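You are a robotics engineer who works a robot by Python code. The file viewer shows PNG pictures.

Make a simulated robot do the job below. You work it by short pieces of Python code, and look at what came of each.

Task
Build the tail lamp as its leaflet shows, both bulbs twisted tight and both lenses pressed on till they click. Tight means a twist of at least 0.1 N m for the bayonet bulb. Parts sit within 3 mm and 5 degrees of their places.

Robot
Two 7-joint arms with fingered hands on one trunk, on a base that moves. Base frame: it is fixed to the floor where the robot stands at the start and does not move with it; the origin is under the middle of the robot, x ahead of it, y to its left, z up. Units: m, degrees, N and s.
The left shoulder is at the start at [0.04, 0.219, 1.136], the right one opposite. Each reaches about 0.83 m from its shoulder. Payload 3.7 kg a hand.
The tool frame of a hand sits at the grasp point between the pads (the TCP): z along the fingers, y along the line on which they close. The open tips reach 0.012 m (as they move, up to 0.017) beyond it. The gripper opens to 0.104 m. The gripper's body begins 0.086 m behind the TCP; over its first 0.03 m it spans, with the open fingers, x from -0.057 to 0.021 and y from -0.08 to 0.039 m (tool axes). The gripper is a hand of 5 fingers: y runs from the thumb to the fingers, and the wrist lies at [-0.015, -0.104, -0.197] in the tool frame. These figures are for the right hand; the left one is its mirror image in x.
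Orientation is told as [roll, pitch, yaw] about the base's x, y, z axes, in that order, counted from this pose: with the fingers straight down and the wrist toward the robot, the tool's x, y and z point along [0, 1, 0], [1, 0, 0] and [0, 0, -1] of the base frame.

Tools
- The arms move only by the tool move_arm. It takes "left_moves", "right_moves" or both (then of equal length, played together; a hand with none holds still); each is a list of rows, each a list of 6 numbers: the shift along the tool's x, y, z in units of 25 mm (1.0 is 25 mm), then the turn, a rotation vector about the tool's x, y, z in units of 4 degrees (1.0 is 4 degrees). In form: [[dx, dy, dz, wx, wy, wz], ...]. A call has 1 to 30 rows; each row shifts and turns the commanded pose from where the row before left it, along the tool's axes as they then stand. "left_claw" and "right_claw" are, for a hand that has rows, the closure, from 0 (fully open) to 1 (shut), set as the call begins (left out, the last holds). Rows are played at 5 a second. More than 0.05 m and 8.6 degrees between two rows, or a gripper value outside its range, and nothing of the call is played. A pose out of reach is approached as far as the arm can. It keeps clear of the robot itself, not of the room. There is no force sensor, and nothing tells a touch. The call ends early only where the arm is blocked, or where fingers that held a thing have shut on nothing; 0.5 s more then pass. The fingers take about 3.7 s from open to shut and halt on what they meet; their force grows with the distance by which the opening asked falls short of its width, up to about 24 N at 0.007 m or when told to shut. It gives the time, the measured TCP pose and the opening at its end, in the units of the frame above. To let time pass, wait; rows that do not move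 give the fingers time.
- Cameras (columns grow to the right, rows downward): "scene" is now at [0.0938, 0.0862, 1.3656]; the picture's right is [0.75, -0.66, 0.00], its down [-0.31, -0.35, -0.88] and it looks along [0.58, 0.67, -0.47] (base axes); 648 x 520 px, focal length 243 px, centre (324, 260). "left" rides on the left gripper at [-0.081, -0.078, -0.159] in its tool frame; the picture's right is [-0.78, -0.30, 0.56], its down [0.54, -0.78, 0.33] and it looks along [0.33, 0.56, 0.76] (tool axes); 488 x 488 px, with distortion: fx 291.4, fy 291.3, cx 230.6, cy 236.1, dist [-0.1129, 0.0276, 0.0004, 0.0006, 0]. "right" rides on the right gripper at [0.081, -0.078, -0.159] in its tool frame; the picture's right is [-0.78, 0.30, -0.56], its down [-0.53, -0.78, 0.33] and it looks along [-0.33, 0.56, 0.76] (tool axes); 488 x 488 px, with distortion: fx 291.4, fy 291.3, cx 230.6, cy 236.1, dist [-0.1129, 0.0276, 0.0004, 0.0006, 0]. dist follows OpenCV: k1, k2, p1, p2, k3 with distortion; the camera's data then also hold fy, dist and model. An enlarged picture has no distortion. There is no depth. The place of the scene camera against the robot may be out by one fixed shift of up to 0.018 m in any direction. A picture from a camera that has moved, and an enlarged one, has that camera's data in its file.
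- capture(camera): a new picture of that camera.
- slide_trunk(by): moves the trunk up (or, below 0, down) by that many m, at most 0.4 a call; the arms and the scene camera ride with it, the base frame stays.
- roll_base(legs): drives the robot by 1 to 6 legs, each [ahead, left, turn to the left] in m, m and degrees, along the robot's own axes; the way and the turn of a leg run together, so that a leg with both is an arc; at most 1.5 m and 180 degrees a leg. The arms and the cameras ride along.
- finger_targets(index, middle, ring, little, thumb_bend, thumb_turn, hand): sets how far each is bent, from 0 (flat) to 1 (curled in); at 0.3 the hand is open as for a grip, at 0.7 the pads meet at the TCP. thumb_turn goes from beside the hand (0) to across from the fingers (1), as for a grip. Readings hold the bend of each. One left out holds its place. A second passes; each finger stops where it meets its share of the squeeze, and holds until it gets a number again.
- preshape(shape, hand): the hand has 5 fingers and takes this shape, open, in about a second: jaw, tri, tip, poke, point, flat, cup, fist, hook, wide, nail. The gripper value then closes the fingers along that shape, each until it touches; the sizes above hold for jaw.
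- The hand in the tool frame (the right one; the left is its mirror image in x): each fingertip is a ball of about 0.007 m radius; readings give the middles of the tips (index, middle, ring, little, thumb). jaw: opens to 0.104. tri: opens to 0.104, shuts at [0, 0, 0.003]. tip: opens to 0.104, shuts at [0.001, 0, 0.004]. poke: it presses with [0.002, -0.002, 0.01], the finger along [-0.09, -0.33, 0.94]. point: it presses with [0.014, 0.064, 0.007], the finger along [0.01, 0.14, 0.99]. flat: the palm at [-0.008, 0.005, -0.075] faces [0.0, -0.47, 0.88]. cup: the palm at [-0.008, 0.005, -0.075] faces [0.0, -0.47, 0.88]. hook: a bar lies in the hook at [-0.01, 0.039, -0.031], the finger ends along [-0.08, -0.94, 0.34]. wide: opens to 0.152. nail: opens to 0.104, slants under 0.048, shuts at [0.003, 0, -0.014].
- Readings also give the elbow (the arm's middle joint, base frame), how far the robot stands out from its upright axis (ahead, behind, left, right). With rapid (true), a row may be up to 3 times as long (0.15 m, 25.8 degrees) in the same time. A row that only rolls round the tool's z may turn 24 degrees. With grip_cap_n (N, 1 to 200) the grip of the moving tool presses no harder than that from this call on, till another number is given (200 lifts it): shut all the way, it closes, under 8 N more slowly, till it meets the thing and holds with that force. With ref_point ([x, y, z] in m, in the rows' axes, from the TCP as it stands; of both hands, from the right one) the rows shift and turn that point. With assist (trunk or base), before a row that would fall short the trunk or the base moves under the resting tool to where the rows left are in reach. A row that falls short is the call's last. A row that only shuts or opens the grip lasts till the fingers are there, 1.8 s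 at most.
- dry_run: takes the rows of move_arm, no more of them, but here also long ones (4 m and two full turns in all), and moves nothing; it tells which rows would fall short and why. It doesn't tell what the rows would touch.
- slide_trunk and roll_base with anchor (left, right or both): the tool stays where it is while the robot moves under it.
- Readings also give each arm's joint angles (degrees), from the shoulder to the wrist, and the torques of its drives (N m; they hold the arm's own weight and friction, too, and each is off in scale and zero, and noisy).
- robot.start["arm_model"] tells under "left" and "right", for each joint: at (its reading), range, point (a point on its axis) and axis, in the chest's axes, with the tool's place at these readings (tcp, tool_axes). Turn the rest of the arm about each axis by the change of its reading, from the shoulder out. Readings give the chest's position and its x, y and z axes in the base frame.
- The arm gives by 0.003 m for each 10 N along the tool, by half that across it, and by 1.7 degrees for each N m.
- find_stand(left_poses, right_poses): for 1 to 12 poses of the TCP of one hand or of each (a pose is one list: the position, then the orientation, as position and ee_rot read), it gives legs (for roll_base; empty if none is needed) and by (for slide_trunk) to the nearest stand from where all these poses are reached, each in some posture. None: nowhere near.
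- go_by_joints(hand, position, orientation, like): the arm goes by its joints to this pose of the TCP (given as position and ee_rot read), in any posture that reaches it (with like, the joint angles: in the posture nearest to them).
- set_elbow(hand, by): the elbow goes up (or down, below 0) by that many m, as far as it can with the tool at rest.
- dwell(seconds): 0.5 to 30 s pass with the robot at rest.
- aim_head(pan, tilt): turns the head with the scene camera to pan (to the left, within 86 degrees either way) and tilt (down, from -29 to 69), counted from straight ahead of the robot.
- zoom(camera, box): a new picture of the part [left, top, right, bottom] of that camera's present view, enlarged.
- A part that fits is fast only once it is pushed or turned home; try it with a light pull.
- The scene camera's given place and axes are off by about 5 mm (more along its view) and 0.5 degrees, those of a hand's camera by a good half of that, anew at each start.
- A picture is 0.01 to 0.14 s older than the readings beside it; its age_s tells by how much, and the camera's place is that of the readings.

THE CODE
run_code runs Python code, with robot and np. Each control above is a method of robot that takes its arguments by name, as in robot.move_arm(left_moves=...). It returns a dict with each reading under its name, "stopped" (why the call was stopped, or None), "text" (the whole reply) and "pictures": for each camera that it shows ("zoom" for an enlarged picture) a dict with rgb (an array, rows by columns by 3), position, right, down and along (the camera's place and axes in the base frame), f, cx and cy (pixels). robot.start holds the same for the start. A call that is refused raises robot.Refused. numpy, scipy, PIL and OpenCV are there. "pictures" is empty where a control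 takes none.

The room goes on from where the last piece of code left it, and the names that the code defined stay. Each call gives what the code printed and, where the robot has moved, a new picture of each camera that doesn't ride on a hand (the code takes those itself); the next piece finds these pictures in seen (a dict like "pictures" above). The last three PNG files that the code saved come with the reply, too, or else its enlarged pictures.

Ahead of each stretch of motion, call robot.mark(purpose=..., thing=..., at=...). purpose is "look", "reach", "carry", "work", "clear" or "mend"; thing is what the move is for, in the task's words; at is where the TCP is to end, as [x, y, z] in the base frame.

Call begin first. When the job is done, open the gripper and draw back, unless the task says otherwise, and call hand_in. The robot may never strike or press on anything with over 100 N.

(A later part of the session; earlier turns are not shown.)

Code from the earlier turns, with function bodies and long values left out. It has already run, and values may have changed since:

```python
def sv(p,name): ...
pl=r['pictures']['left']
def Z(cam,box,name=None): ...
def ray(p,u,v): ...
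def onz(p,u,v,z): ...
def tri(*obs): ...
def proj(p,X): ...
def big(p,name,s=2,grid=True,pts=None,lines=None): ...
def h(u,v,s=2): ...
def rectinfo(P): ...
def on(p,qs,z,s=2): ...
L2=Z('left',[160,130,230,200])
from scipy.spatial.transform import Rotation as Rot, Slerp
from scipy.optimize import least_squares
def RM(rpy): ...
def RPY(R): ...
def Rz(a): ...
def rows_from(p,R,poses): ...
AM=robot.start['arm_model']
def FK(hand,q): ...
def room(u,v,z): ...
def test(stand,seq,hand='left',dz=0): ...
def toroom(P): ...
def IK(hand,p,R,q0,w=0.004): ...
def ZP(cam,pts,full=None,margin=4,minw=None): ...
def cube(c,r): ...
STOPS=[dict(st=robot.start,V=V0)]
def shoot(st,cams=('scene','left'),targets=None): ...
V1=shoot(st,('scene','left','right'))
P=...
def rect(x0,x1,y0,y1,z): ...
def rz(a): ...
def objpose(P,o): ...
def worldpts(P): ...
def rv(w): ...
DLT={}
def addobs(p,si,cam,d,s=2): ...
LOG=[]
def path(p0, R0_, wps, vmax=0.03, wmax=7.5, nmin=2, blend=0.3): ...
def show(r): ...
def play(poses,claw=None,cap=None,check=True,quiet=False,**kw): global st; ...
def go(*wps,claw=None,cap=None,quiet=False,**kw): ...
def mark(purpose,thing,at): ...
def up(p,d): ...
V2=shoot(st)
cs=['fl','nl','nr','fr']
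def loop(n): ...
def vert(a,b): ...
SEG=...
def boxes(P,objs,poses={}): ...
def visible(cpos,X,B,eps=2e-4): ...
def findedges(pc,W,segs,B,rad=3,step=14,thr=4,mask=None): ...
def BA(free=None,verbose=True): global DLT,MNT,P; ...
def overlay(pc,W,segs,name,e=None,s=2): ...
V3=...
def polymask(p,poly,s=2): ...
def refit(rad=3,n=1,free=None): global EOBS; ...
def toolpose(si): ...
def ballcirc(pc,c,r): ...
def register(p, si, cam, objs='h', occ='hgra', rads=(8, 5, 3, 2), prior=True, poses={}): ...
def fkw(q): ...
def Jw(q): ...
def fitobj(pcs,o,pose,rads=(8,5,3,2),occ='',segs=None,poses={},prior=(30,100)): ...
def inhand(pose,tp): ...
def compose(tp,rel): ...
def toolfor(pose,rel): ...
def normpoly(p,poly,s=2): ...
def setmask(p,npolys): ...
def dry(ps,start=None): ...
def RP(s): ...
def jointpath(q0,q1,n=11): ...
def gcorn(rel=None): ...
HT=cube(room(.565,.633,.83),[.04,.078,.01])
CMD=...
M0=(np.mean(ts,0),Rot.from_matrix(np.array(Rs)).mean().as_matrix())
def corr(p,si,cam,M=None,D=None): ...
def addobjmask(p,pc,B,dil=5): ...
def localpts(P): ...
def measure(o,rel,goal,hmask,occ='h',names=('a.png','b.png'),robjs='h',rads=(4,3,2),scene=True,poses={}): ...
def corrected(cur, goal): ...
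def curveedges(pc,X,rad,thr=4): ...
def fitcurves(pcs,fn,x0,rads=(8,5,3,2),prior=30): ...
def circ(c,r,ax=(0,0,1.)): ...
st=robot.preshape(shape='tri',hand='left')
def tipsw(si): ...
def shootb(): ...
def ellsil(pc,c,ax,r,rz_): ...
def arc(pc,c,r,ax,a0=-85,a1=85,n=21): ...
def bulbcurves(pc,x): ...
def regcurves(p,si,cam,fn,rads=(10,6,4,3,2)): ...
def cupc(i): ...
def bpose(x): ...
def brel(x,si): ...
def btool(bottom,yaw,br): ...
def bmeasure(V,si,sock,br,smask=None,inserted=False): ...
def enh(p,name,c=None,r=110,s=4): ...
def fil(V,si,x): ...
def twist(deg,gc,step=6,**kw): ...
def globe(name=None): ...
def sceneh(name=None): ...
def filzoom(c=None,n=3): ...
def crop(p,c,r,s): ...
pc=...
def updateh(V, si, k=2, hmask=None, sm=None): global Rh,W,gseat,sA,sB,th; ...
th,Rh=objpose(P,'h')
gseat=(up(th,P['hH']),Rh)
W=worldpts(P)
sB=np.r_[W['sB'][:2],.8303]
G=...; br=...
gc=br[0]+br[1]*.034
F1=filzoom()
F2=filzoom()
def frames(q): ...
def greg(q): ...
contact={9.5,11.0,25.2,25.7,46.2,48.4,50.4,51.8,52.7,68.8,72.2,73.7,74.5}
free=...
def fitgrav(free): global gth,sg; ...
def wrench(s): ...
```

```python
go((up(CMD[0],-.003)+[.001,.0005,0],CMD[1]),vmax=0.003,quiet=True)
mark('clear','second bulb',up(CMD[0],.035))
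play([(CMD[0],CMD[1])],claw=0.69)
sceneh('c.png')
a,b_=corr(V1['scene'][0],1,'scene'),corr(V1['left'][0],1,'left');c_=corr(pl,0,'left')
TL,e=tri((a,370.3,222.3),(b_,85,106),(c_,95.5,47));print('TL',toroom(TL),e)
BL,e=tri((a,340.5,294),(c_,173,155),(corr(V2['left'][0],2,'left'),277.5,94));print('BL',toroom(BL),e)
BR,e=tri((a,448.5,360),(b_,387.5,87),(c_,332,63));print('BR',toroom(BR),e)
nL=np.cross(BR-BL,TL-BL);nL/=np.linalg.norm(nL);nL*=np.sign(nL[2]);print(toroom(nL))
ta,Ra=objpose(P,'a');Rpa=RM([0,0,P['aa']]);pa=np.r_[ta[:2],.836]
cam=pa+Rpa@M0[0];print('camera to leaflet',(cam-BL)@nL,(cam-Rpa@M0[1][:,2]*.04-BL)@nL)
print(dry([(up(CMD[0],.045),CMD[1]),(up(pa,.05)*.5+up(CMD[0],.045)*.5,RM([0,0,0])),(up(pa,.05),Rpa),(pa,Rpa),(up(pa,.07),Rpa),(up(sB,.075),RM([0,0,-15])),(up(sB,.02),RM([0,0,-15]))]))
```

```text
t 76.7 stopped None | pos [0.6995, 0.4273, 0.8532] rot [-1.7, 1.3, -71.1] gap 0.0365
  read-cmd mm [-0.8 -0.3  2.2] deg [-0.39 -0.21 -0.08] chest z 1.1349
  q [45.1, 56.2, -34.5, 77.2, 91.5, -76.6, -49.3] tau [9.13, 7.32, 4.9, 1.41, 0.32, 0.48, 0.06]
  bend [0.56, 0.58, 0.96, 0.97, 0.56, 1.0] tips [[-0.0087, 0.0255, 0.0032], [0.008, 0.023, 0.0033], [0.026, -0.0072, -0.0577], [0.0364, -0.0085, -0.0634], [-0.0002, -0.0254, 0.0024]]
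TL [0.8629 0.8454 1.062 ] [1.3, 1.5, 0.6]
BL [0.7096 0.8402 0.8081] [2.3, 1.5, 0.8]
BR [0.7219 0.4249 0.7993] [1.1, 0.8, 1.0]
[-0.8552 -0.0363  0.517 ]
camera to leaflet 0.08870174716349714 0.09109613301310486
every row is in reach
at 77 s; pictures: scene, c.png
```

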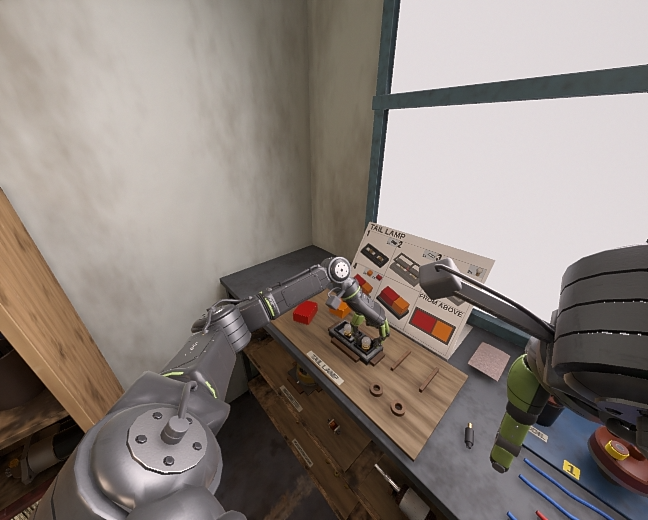

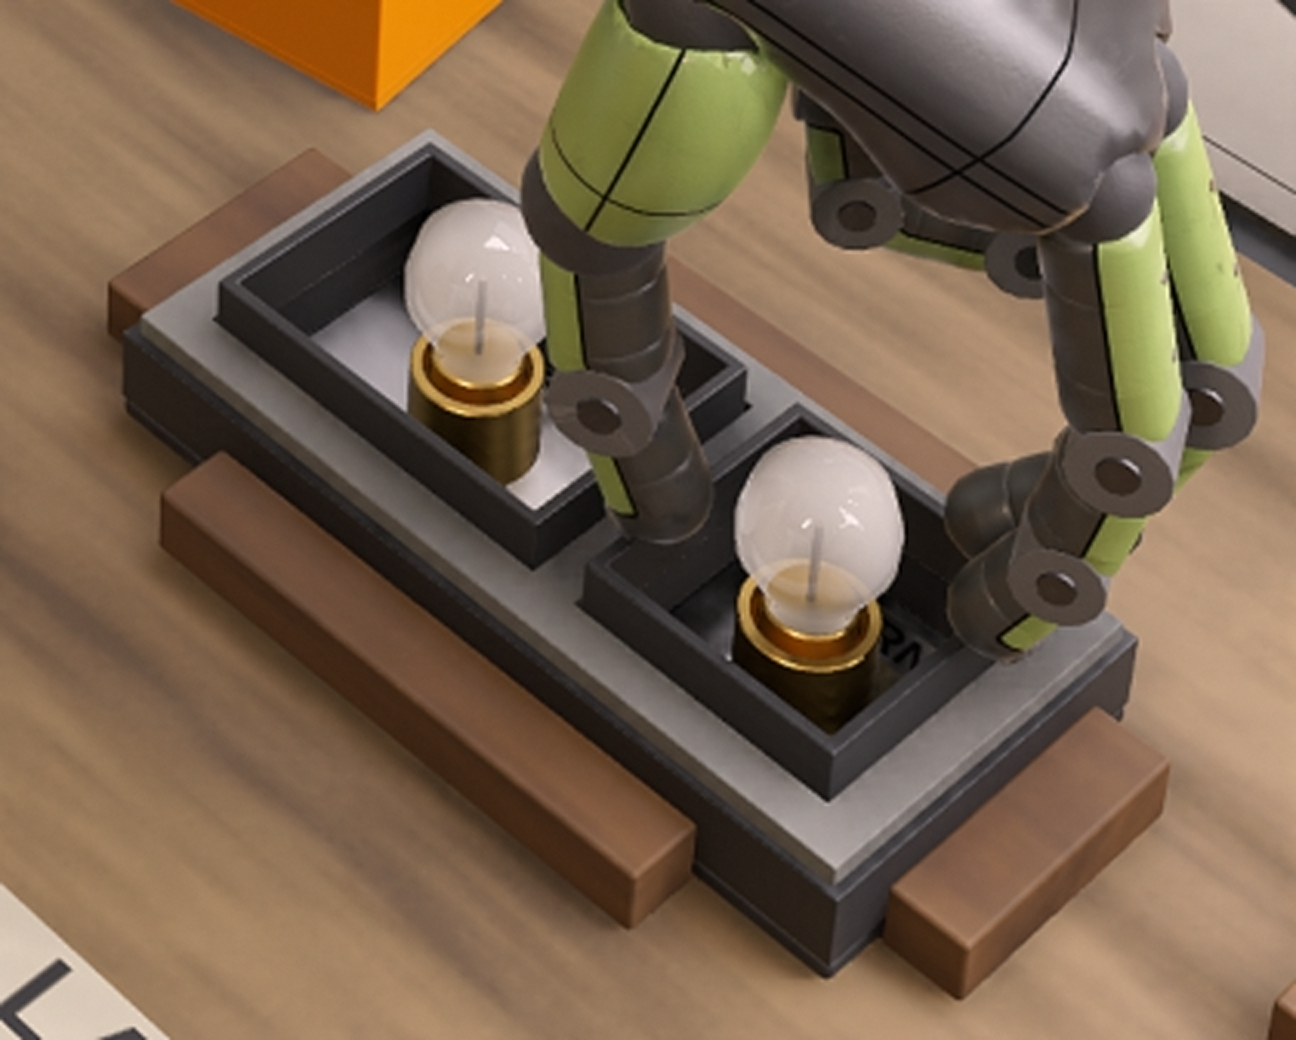

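```python
mark('reach','amber lens',pa)
go((up(CMD[0],.045),RM([0,0,-68])),(up(pa,.06)*.5+up(CMD[0],.05)*.5,RM([0,0,8])),(up(pa,.05),Rpa),(up(pa,.025),Rpa),claw=0.28,cap=200,vmax=0.018,wmax=8.3,blend=.45)
V=shoot(st,targets=[cube(up(ta,.025),[.045,.05,.025]),HT]);si=len(STOPS)-1
segs,E=register(V['left'][1],si,'left','a',occ='a');print(toolpose(si)[0]-CMD[0])
overlay(corr(V['left'][1],si,'left'),worldpts(P),segs,'a.png',E[0][1:]);big(V['scene'][1],'b.png');big(V['scene'][2],'c.png')
```

```text
t 81.9 stopped None | pos [0.8126, 0.5712, 0.8599] rot [0.2, 0.1, 83.1] gap 0.074
  read-cmd mm [ 2.2 -1.7 -1.1] deg [-0.08  0.21 -0.24] chest z 1.1356
  q [66.2, 34.9, -40.9, 41.3, 13.8, -97.4, 89.4] tau [14.01, 3.65, 2.2, 3.03, -0.79, 0.17, 0.09]
  bend [0.41, 0.41, 0.95, 0.97, 0.42, 0.99] tips [[-0.009, 0.0439, 0.0033], [0.0078, 0.0448, 0.0036], [0.0249, -0.0071, -0.0555], [0.036, -0.0086, -0.0612], [0.0, -0.0459, 0.0029]]
reg (28, 'left') [-0.6  0.7 -0.5  1.9  2.2 -0.2] n 80 med 0.29
[ 0.0015 -0.001  -0.0016]
at 82 s; pictures: scene, a.png, b.png, c.png
```

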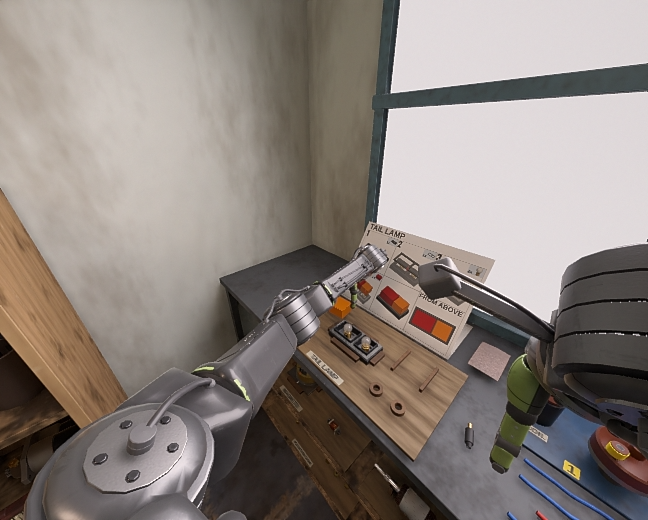

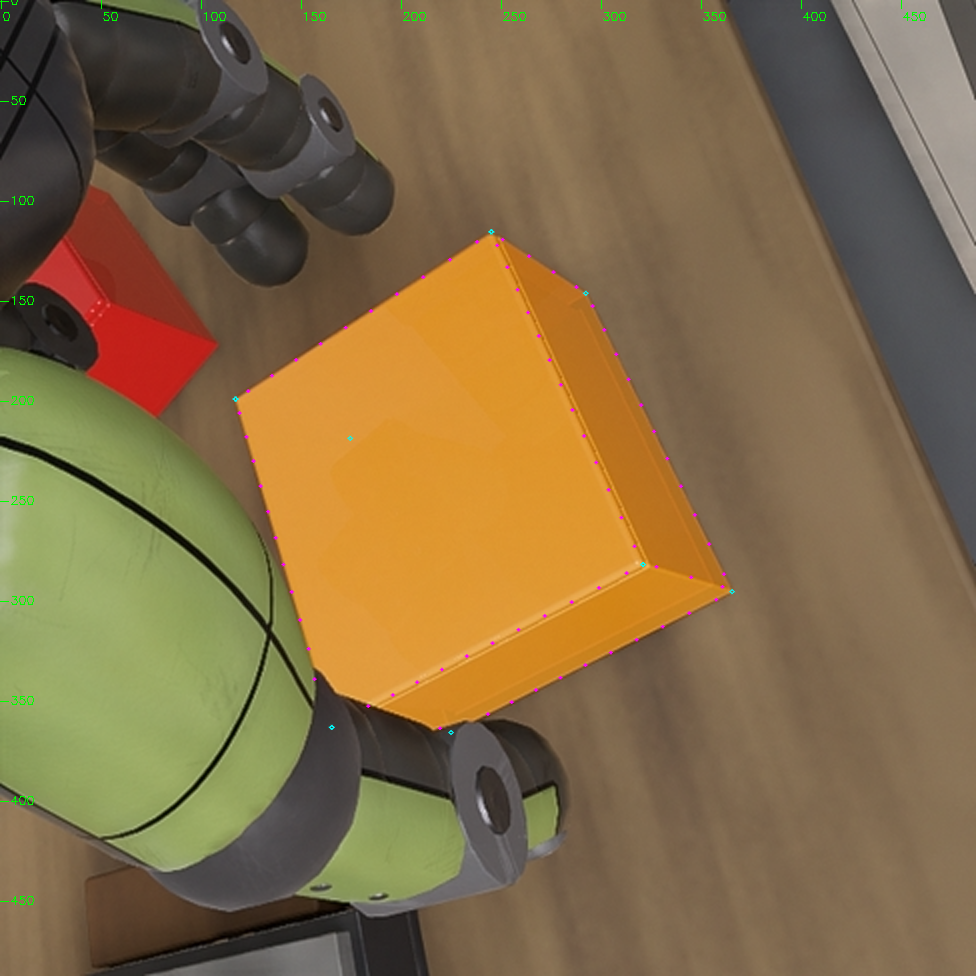

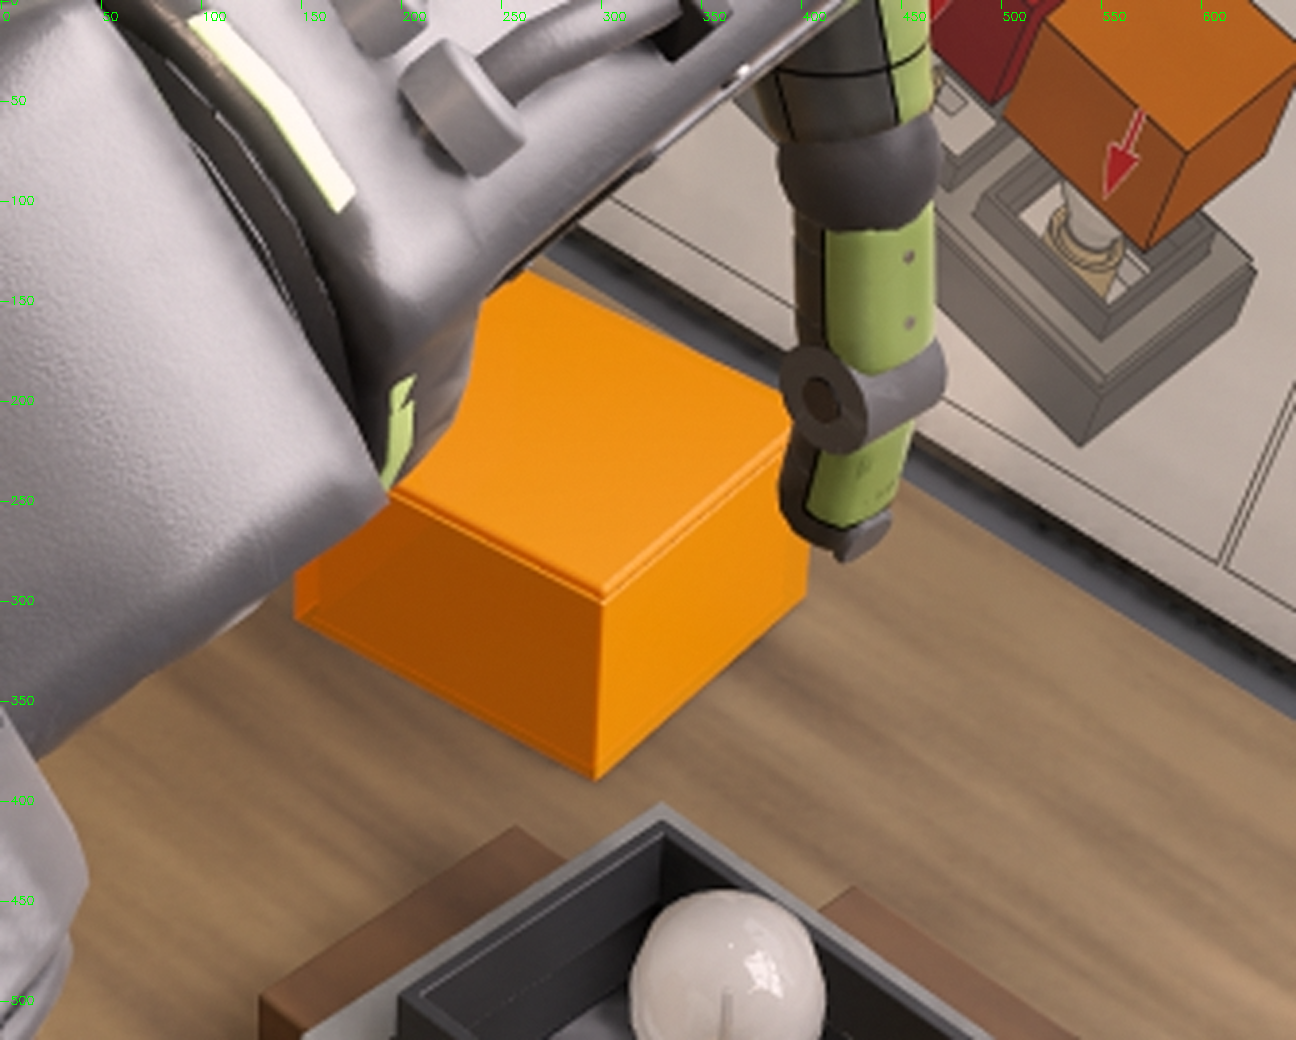

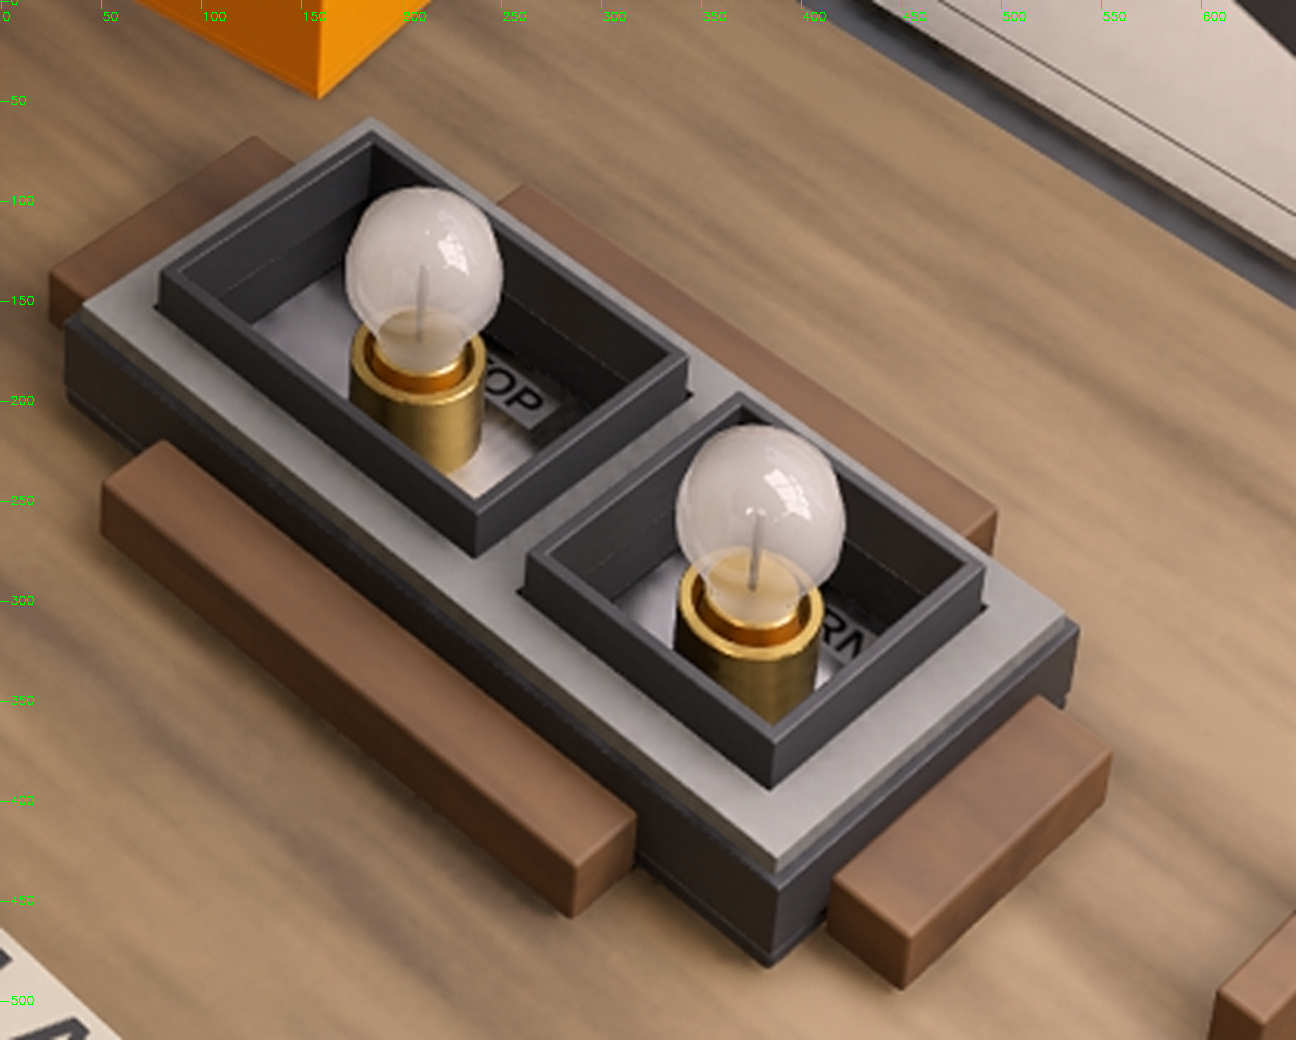

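```python
pa2=pa+[-.0015,.0012,.001]
go((pa2,Rpa),vmax=0.01,quiet=True)
play([(pa2,Rpa)],claw=1.0,cap=20)
assert 0.048<st['left_finger_gap']<0.06
seatB=(np.r_[W['sB'][:2],P['zb']+P['hH']+P['gt']],Rh)
mark('carry','amber lens',up(seatB[0],.026))
go((up(pa2,.066),Rpa),vmax=0.018)
arel=inhand((ta,Ra),(pa,Rpa))
V=shoot(st,targets=[cube(up(ta,.085),[.04,.045,.022])]);si=len(STOPS)-1
pc=corr(V['left'][1],si,'left')
ap,Wa,E=fitobj([pc],'a',compose(toolpose(si),arel),rads=(10,6,4,3,2));overlay(pc,Wa,SEG['a'],'a.png',E[0][1:])
arel=inhand(ap,toolpose(si));print(arel)
```

```text
t 85.0 stopped None | pos [0.8106, 0.5741, 0.8371] rot [0.2, 0.0, 83.1] gap 0.0476
  read-cmd mm [ 1.7 -0.   0.1] deg [ 0.02  0.2  -0.24] chest z 1.1356
  q [64.3, 34.2, -40.6, 39.6, 13.5, -94.6, 90.4] tau [15.05, 4.46, 1.99, 2.91, -0.69, 0.07, 0.03]
  bend [0.51, 0.51, 0.99, 1.0, 0.53, 1.0] tips [[-0.0096, 0.0326, 0.0039], [0.009, 0.0324, 0.0038], [0.0248, -0.0075, -0.0616], [0.0363, -0.008, -0.0663], [-0.0008, -0.0335, 0.0025]]
Traceback (most recent call last):
  File "code64", line 4, in <module>
    assert 0.048<st['left_finger_gap']<0.06
           ^^^^^^^^^^^^^^^^^^^^^^^^^^^^^^^^
AssertionError
at 85 s; pictures: scene
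```

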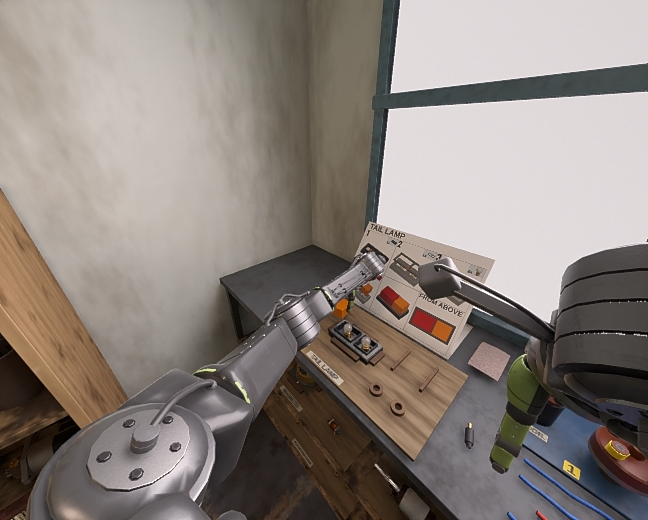

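```python
V=shoot(st,targets=[cube(up(ta,.02),[.04,.045,.022])]);si=len(STOPS)-1
pc=corr(V['left'][1],si,'left')
ap,Wa,E=fitobj([pc],'a',(ta,Ra),rads=(10,6,4,3,2));overlay(pc,Wa,SEG['a'],'a.png',E[0][1:]);big(V['scene'][1],'b.png')
arel=inhand(ap,toolpose(si));print(arel)
```

```text
fit a [0.8097 0.5736 0.8108] [ 1.35 -1.27 83.21] n 74 med 0.58
(array([ 0.0007, -0.0006,  0.0263]), array([[ 0.002 ,  0.9998, -0.0202],
       [ 0.9998, -0.0024, -0.0222],
       [-0.0222, -0.0201, -0.9996]]))
at 85 s; pictures: a.png, b.png
```

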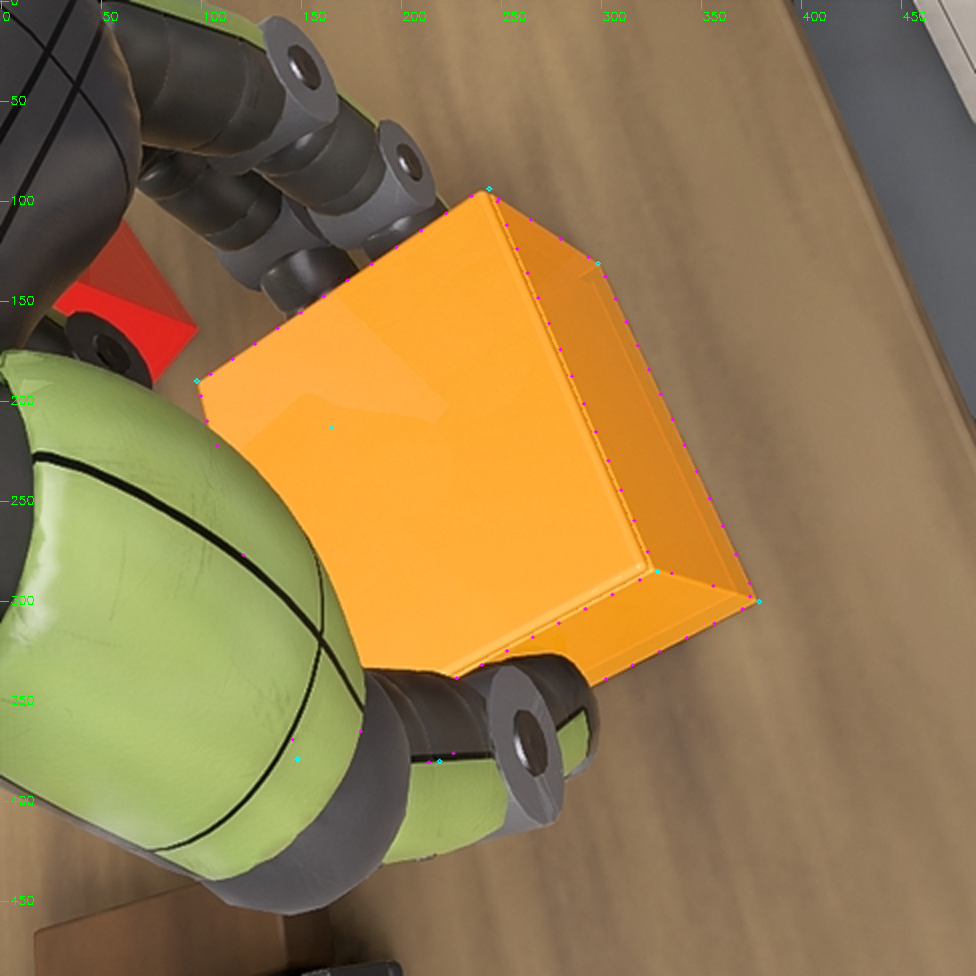

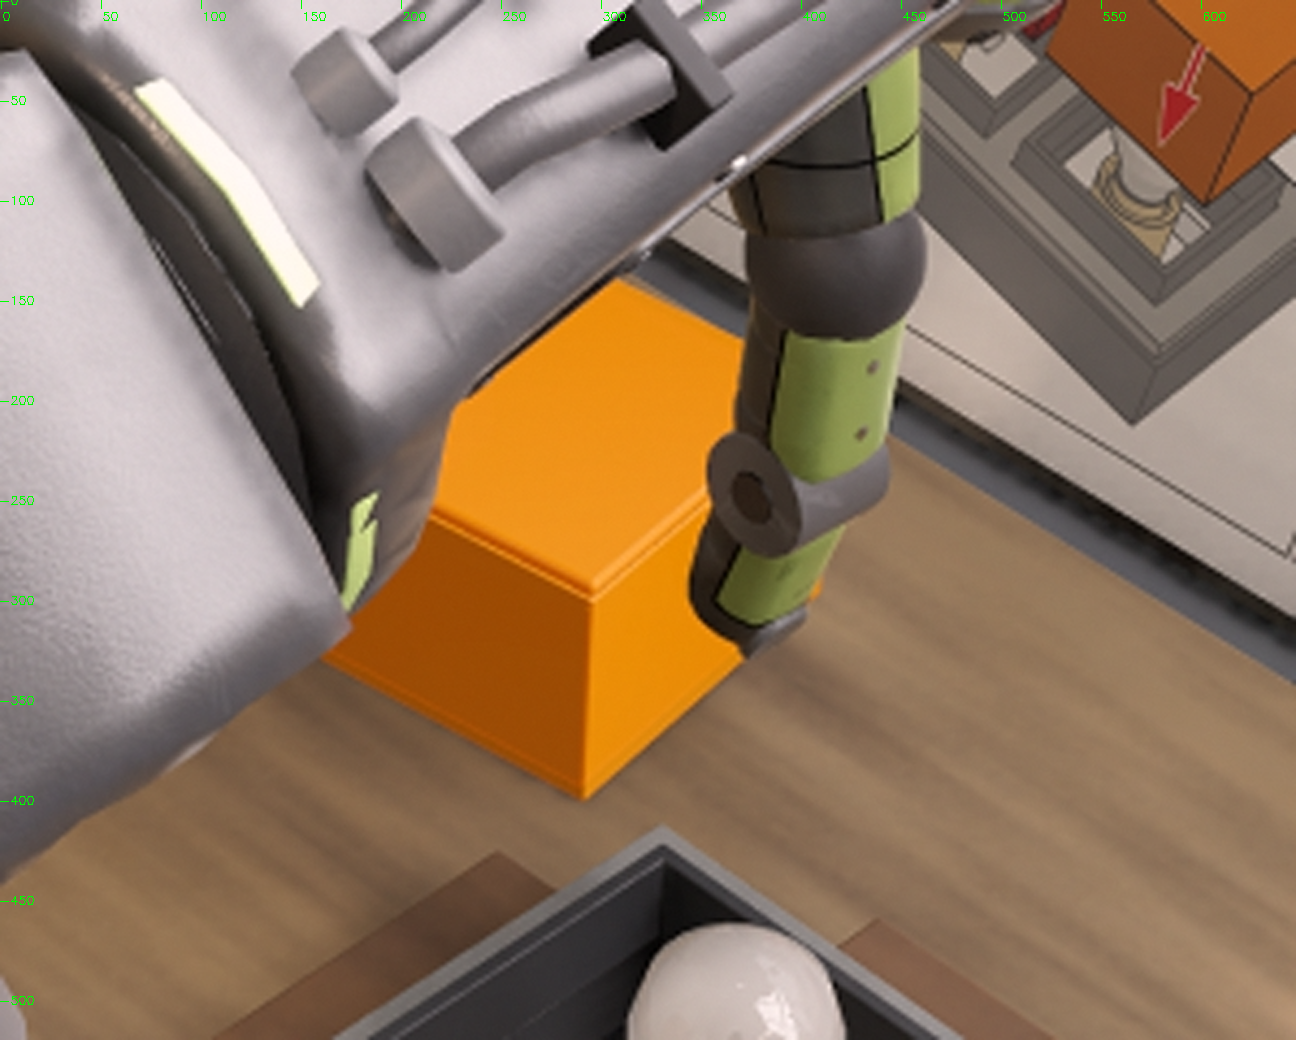

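```python
_fe=findedges
def findedges(pc,W,segs,B,rad=3,step=14,thr=4,mask=None):
    idx,tt,uv,nn=_fe(pc,W,segs,B,rad,step,thr,mask);bad=[]
    for i,(a,b) in enumerate(segs):
        n=a.split('_')[0]
        if n in('R','M') and b.split('_')[0]==n:
            c=np.mean([W[f'{n}_{k}'] for k in cs],0);m=(W[a]+W[b])/2
            if (m-c)@(np.array(pc['position'])-m)>0: bad.append(i)
    k=~np.isin(idx,bad);return idx[k],tt[k],uv[k],nn[k]
LENSM=[normpoly(V['left'][1],[(-900,300),(0,340),(130,370),(260,465),(345,570),(375,660),(470,665),(560,643),(610,690),(600,780),(560,840),(380,880),(290,925),(150,890),(0,790),(-900,1800)])]
seatB=(np.r_[W['sB'][:2],P['zb']+P['hH']+P['gt']],Rh)
mark('carry','amber lens',up(seatB[0],.026))
go((up(pa2,.066),Rpa),vmax=0.018)
# lens size from the still views
pcs=[corr(STOPS[28]['V']['left'][1],28,'left'),corr(V3['left'][4],3,'left'),corr(V2['left'][3],2,'left'),corr(L2,0,'left'),corr(V1['scene'][3],1,'scene')]
for lh,lm in ((.0349,.0029),(.0345,.0029),(.034,.0029),(.0345,.0027),(.034,.0027)):
    P['lh'],P['lm']=lh,lm;print(lh,lm);fitobj(pcs,'a',(ta,Ra),rads=(4,3,2));fitobj(pcs[:1],'a',(ta,Ra),rads=(4,3,2))
V=shoot(st,targets=[cube(up(ta,.085),[.04,.045,.022])]);si=len(STOPS)-1
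big(V['left'][1],'a.png')
```

```text
t 86.7 stopped None | pos [0.8104, 0.5738, 0.902] rot [0.1, 0.1, 83.1] gap 0.0474
  read-cmd mm [ 1.5 -0.3 -1. ] deg [-0.09  0.11 -0.24] chest z 1.1355
  q [69.5, 36.7, -42.2, 44.5, 15.2, -101.9, 87.7] tau [15.1, 3.23, 2.85, 2.38, -0.79, 0.17, 0.02]
  bend [0.51, 0.51, 1.0, 1.0, 0.54, 1.0] tips [[-0.0096, 0.0326, 0.0039], [0.0081, 0.0317, 0.0042], [0.0252, -0.0044, -0.0656], [0.0374, -0.0049, -0.0695], [-0.0008, -0.0335, 0.0025]]
0.0349 0.0029
fit a [0.8105 0.5729 0.8098] [-0.2   0.09 83.31] n 235 med 0.26
fit a [0.8105 0.5729 0.8098] [-0.15 -0.26 83.3 ] n 56 med 0.13
0.0345 0.0029
fit a [0.8105 0.5729 0.81  ] [-0.54 -0.13 83.21] n 235 med 0.36
fit a [0.8107 0.5728 0.8104] [-0.23 -0.26 83.3 ] n 54 med 0.19
0.034 0.0029
fit a [0.8106 0.5729 0.8104] [-1.06 -0.5  83.18] n 230 med 0.68
fit a [0.8109 0.5726 0.8112] [-0.36 -0.33 83.27] n 54 med 0.18
0.0345 0.0027
fit a [0.8106 0.5727 0.8102] [-1.24 -0.2  83.12] n 233 med 0.83
fit a [0.8111 0.5723 0.8115] [-0.21 -0.3  83.28] n 56 med 0.15
0.034 0.0027
fit a [0.8107 0.5727 0.8105] [-2.03 -0.52 83.09] n 226 med 1.0
fit a [0.8113 0.5721 0.8123] [-0.33 -0.33 83.27] n 54 med 0.19
at 87 s; pictures: scene, a.png
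```

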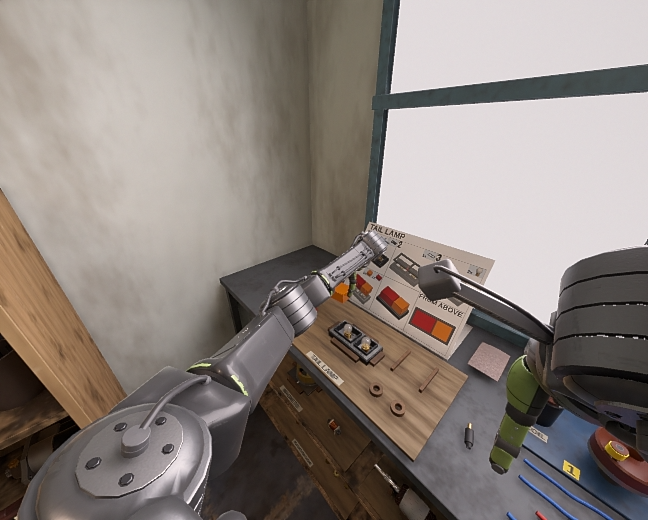

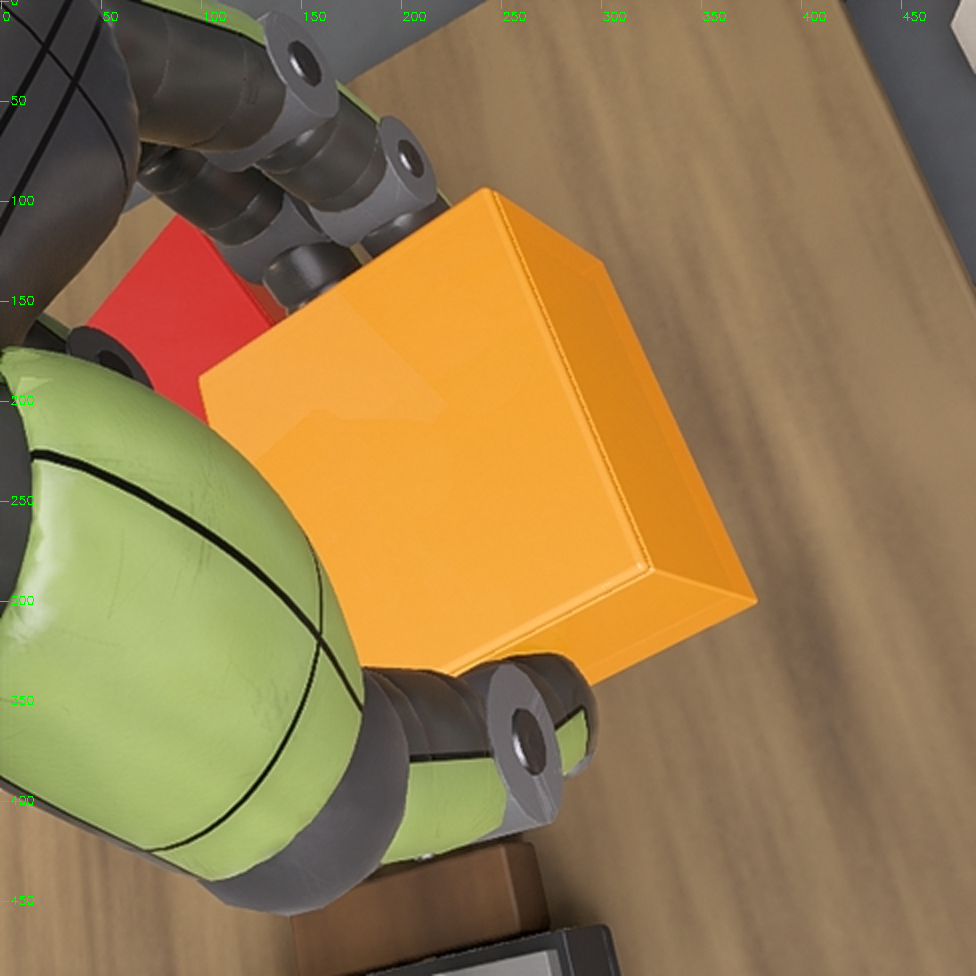

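```python
P['lh'],P['lm']=.035,.0029
pc=corr(setmask(V['left'][1],LENSM),si,'left')
arel=(np.array([.0012,-.0002,.0272]),inhand((ta,Ra),(pa,Rpa))[1])
ap,Wa,E=fitobj([pc],'a',compose(toolpose(si),arel),rads=(8,5,3,2),prior=(3,20));overlay(pc,Wa,SEG['a'],'c.png',E[0][1:])
arel=inhand(ap,toolpose(si));print(arel)
hv=toolfor((up(seatB[0],.0135),Rh),arel);hi=toolfor((up(seatB[0],.047),Rh),arel);print(hv[0],RPY(hv[1]))
assert np.abs(RPY(hv[1])-[0,0,-15]).max()<3
go(hi,hv,vmax=0.012,wmax=8,blend=.3)
SEG['h0']=SEG['h']
ap,as_,arel=measure('a',arel,seatB,LENSM,occ='',robjs='c')
```

```text
fit a [0.8096 0.573  0.8755] [ 0.2   0.46 83.06] n 47 med 0.18
(array([ 0.0007, -0.0009,  0.0265]), array([[-0.0007,  1.    , -0.0018],
       [ 1.    ,  0.0007,  0.0063],
       [ 0.0063, -0.0018, -1.    ]]))
[0.6987 0.4276 0.8711] [ -0.1028  -0.3603 -15.1105]
t 91.0 stopped None | pos [0.698, 0.4263, 0.8708] rot [-0.4, -0.3, -15.3] gap 0.0471
  read-cmd mm [-0.7 -1.3 -0.3] deg [-0.27  0.14 -0.19] chest z 1.1351
  q [37.6, 65.2, -36.2, 104.9, 54.0, -65.9, 31.1] tau [9.22, 8.3, 6.62, 1.11, -0.34, 0.84, 0.08]
  bend [0.51, 0.51, 1.0, 1.0, 0.54, 1.0] tips [[-0.0096, 0.0326, 0.0039], [0.0081, 0.0317, 0.0042], [0.0253, -0.0046, -0.0651], [0.0374, -0.0049, -0.0695], [-0.0008, -0.0335, 0.0025]]
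fit a [0.6973 0.4266 0.8446] [ -0.37   0.02 -15.06] n 43 med 0.1
reg (31, 'left') [-0.4 -1.3  0.8  1.  -0.1 -0.4] n 40 med 0.33
hand cam off goal (mm, housing axes) [-0.45 -3.22 14.27] deg [-0.31  0.03  0.06]
rel [ 0.0003 -0.0009  0.0262] [-179.97   -0.32   89.76] tool-cmd [-1.1  -2.57  0.5 ]
reg (31, 'scene') [-2.5 -2.4  1.5  4.  -0.1 -1.7] n 110 med 0.5
fit a [0.6969 0.4255 0.845 ] [ -0.71   0.51 -14.94] n 77 med 0.75
both off goal (mm, housing axes) [-0.52 -3.14 13.94] deg [-0.72  0.5   0.21]
at 91 s; pictures: scene, c.png, a.png, b.png
```

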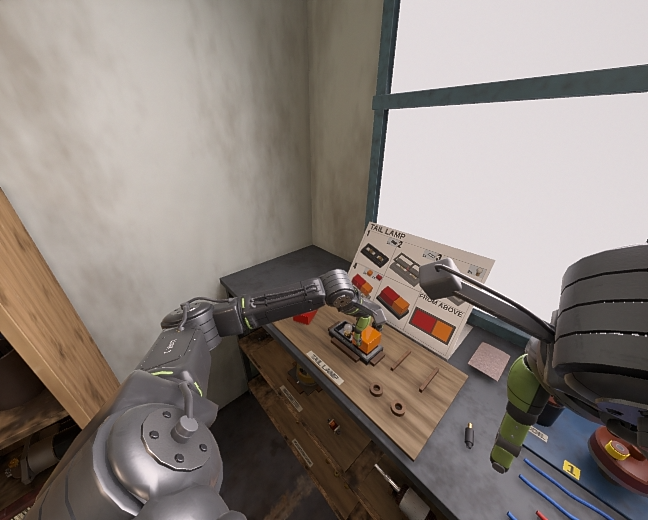

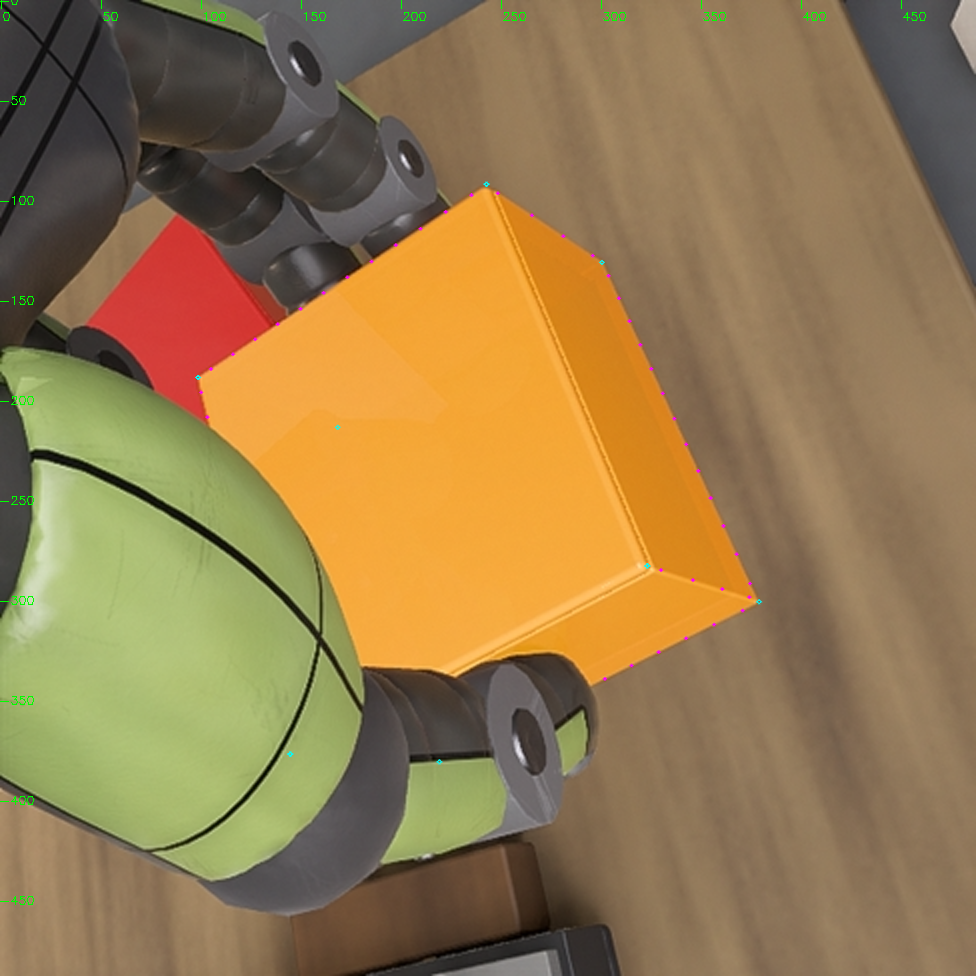

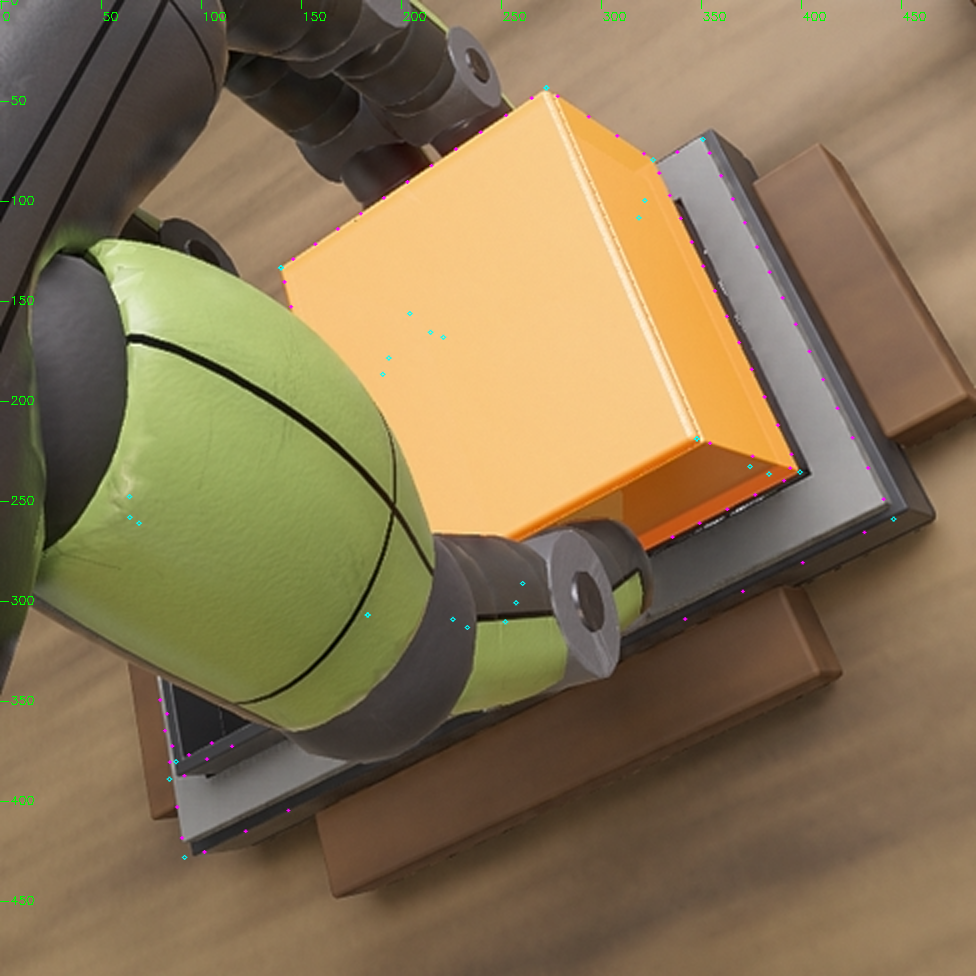

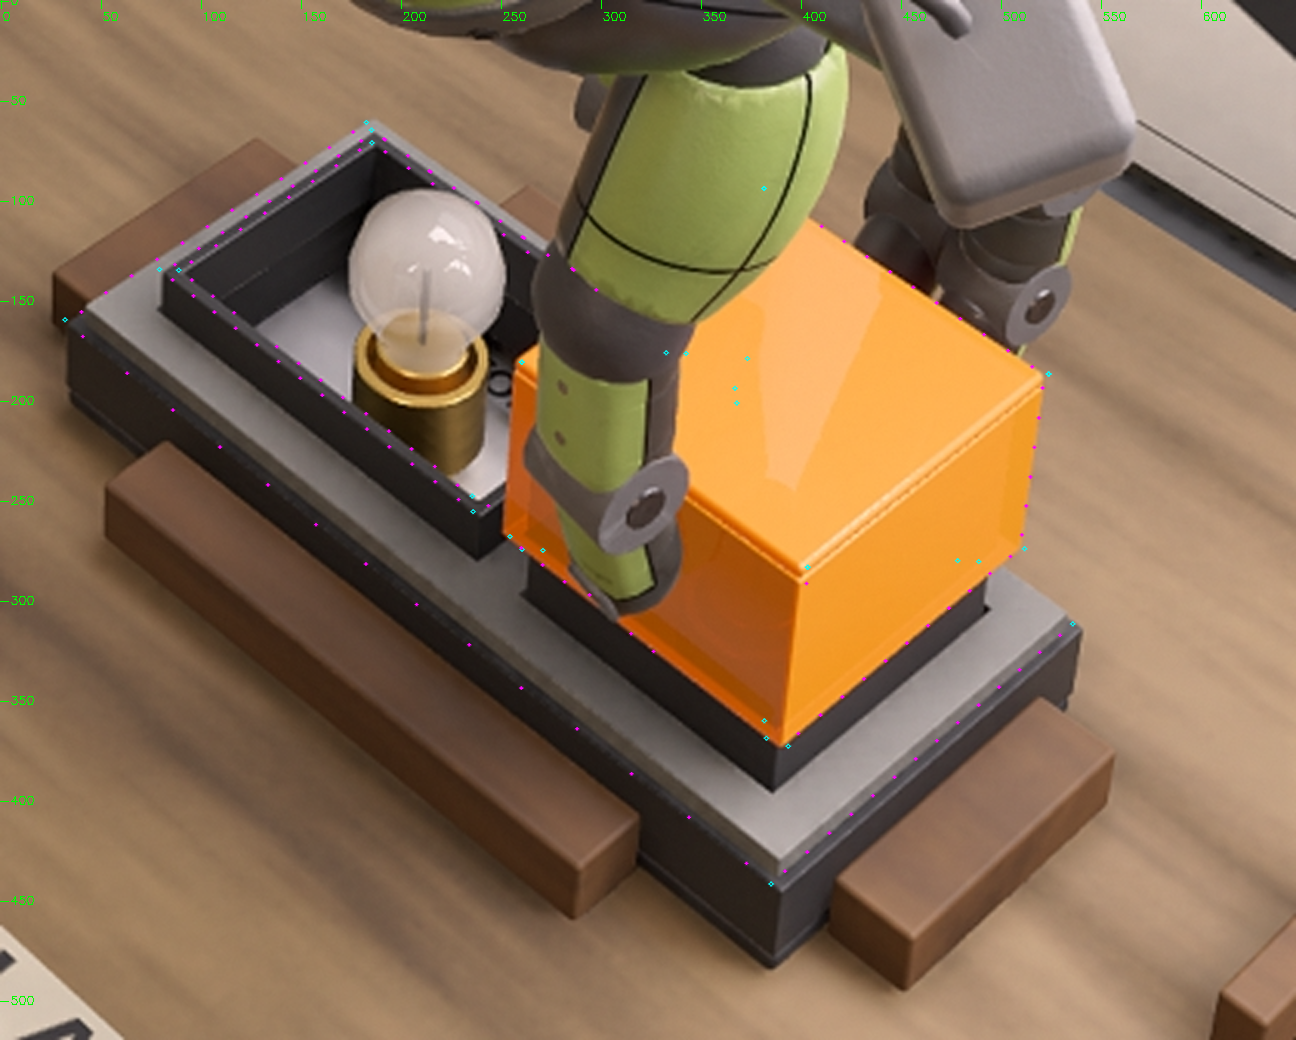

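```python
def regpts(p,si,cam,d):
    W=worldpts(P);X=np.array([W[k] for k in d]);uv=np.array([h(*v) for v in d.values()]);key=(si,cam)
    f=lambda x:np.r_[x/np.r_[[1.5]*3,[3]*3],((proj(corr(p,si,cam,None,{key:x*1e-3}),X)-uv)/.6).ravel()]
    s=least_squares(f,np.zeros(6));DLT[key]=s.x*1e-3;print('regpts',key,np.round(s.x,1),'rms px',round(float(np.sqrt(np.mean(s.fun[6:]**2))*.6),2))
si=len(STOPS)-1;V=STOPS[si]['V']
regpts(V['left'][1],si,'left',dict(H_fr=(712,128),H_nr=(903,508),H_nl=(192,855),Hb_nr=(937,517),A_nl=(177,776),Ai_nl=(184,758)))
regpts(V['scene'][1],si,'scene',dict(H_nl=(69,321),H_nr=(779,887),H_fr=(1083,628),Hb_nr=(772,969),A_nl=(163,270),A_fl=(377,132),A_nr=(480,516)))
SEG['c2']=SEG['c']+loop('Hb')+vert('H','Hb')+vert('A','Ab')+vert('B','Bb')
def measure2(o,rel,goal,hmask,V,si,smask=None,rads=(2.5,2),poses={},occ='hg'):
    poses={'g':gseat,**poses}
    p=setmask(V['left'][1],hmask);s0=V['scene'][1]
    if smask: s0['mask']=polymask(s0,smask)
    gp,Wg,E=fitobj([corr(p,si,'left')],o,compose(toolpose(si),rel),rads=(6,4,3,2),prior=(3,20));rel=inhand(gp,toolpose(si))
    ps={**poses,o:gp}
    segs,E2=register(p,si,'left','c2',occ=occ+o,rads=rads,poses=ps);segs,E3=register(s0,si,'scene','c2',occ=occ+o,rads=rads,poses=ps)
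    def rep(n,gp): print(n,'off goal (mm)',np.round((gp[0]-goal[0])@goal[1]*1e3,2),'deg',np.round(Rot.from_matrix(goal[1].T@gp[1]).as_rotvec(degrees=True),2))
    gp=compose(toolpose(si),rel);rep('hand cam',gp);print('rel',rel[0],'tool-cmd',np.round((toolpose(si)[0]-CMD[0])*1e3,2))
    pcs=[corr(p,si,'left'),corr(s0,si,'scene')]
    gs,Ws,E=fitobj(pcs,o,gp,rads=(5,3,2),prior=(3,20),occ=occ.replace('h','').replace('g',''),poses=poses);rep('both',gs)
    for pc,e,e2,n in zip(pcs,E,(E2[0],E3[0]),'ab'): overlay(pc,{**worldpts(P),**Ws},segs+SEG[o],n+'.png',(0,0,np.r_[e[3],e2[3]]))
    return gp,gs,rel
SM_B=[(350,0),(1140,0),(1140,170),(1080,220),(1070,330),(1020,345),(830,215),(700,330),(695,560),(650,620),(600,625),(520,460),(530,280)]
ap,as_,arel=measure2('a',arel,seatB,LENSM,V,si,SM_B)
```

```text
regpts (31, 'left') [-0.2  0.9  0.2  2.2 -0.4 -5.7] rms px 0.57
regpts (31, 'scene') [-1.3  0.1 -0.3  3.7 -0.3 -2.6] rms px 0.67
fit a [0.6972 0.4276 0.8448] [ -0.24   0.03 -15.39] n 43 med 0.1
Traceback (most recent call last):
  File "code68", line 23, in <module>
    ap,as_,arel=measure2('a',arel,seatB,LENSM,V,si,SM_B)
                ~~~~~~~~^^^^^^^^^^^^^^^^^^^^^^^^^^^^^^^^
  File "code68", line 15, in measure2
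    segs,E2=register(p,si,'left','c2',occ=occ+o,rads=rads,poses=ps);segs,E3=register(s0,si,'scene','c2',occ=occ+o,rads=rads,poses=ps)
            ~~~~~~~~^^^^^^^^^^^^^^^^^^^^^^^^^^^^^^^^^^^^^^^^^^^^^^^
  File "code21", line 7, in register
    W=worldpts(P);B=boxes(P,occ,poses);segs=sum((SEG[o] for o in objs),[]);key=(si,cam)
                                            ~~~^^^^^^^^^^^^^^^^^^^^^^^^^^^
  File "code21", line 7, in <genexpr>
    W=worldpts(P);B=boxes(P,occ,poses);segs=sum((SEG[o] for o in objs),[]);key=(si,cam)
                                                 ~~~^^^
KeyError: '2'
at 91 s; pictures: none, as the robot has not moved
```

```python
SEG['2']=loop('Hb')+vert('H','Hb')+vert('A','Ab')+vert('B','Bb')
ap,as_,arel=measure2('a',arel,seatB,LENSM,V,si,SM_B)
```

```text
fit a [0.6972 0.4276 0.8448] [ -0.24   0.03 -15.39] n 43 med 0.1
reg (31, 'left') [ 0.   1.4  0.1 -0.9 -0.1 -5.1] n 59 med 0.44
reg (31, 'scene') [-0.8 -0.   1.1  3.8  1.3 -3.5] n 121 med 0.47
hand cam off goal (mm) [-0.75 -0.54 13.63] deg [-0.41  0.   -0.2 ]
rel [ 0.0003 -0.0009  0.0262] tool-cmd [-0.69  0.14 -0.14]
fit a [0.6973 0.4278 0.8449] [  0.53  -0.96 -14.91] n 91 med 0.52
both off goal (mm) [-0.69 -0.77 13.81] deg [ 0.53 -0.96  0.24]
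at 91 s; pictures: a.png, b.png
```

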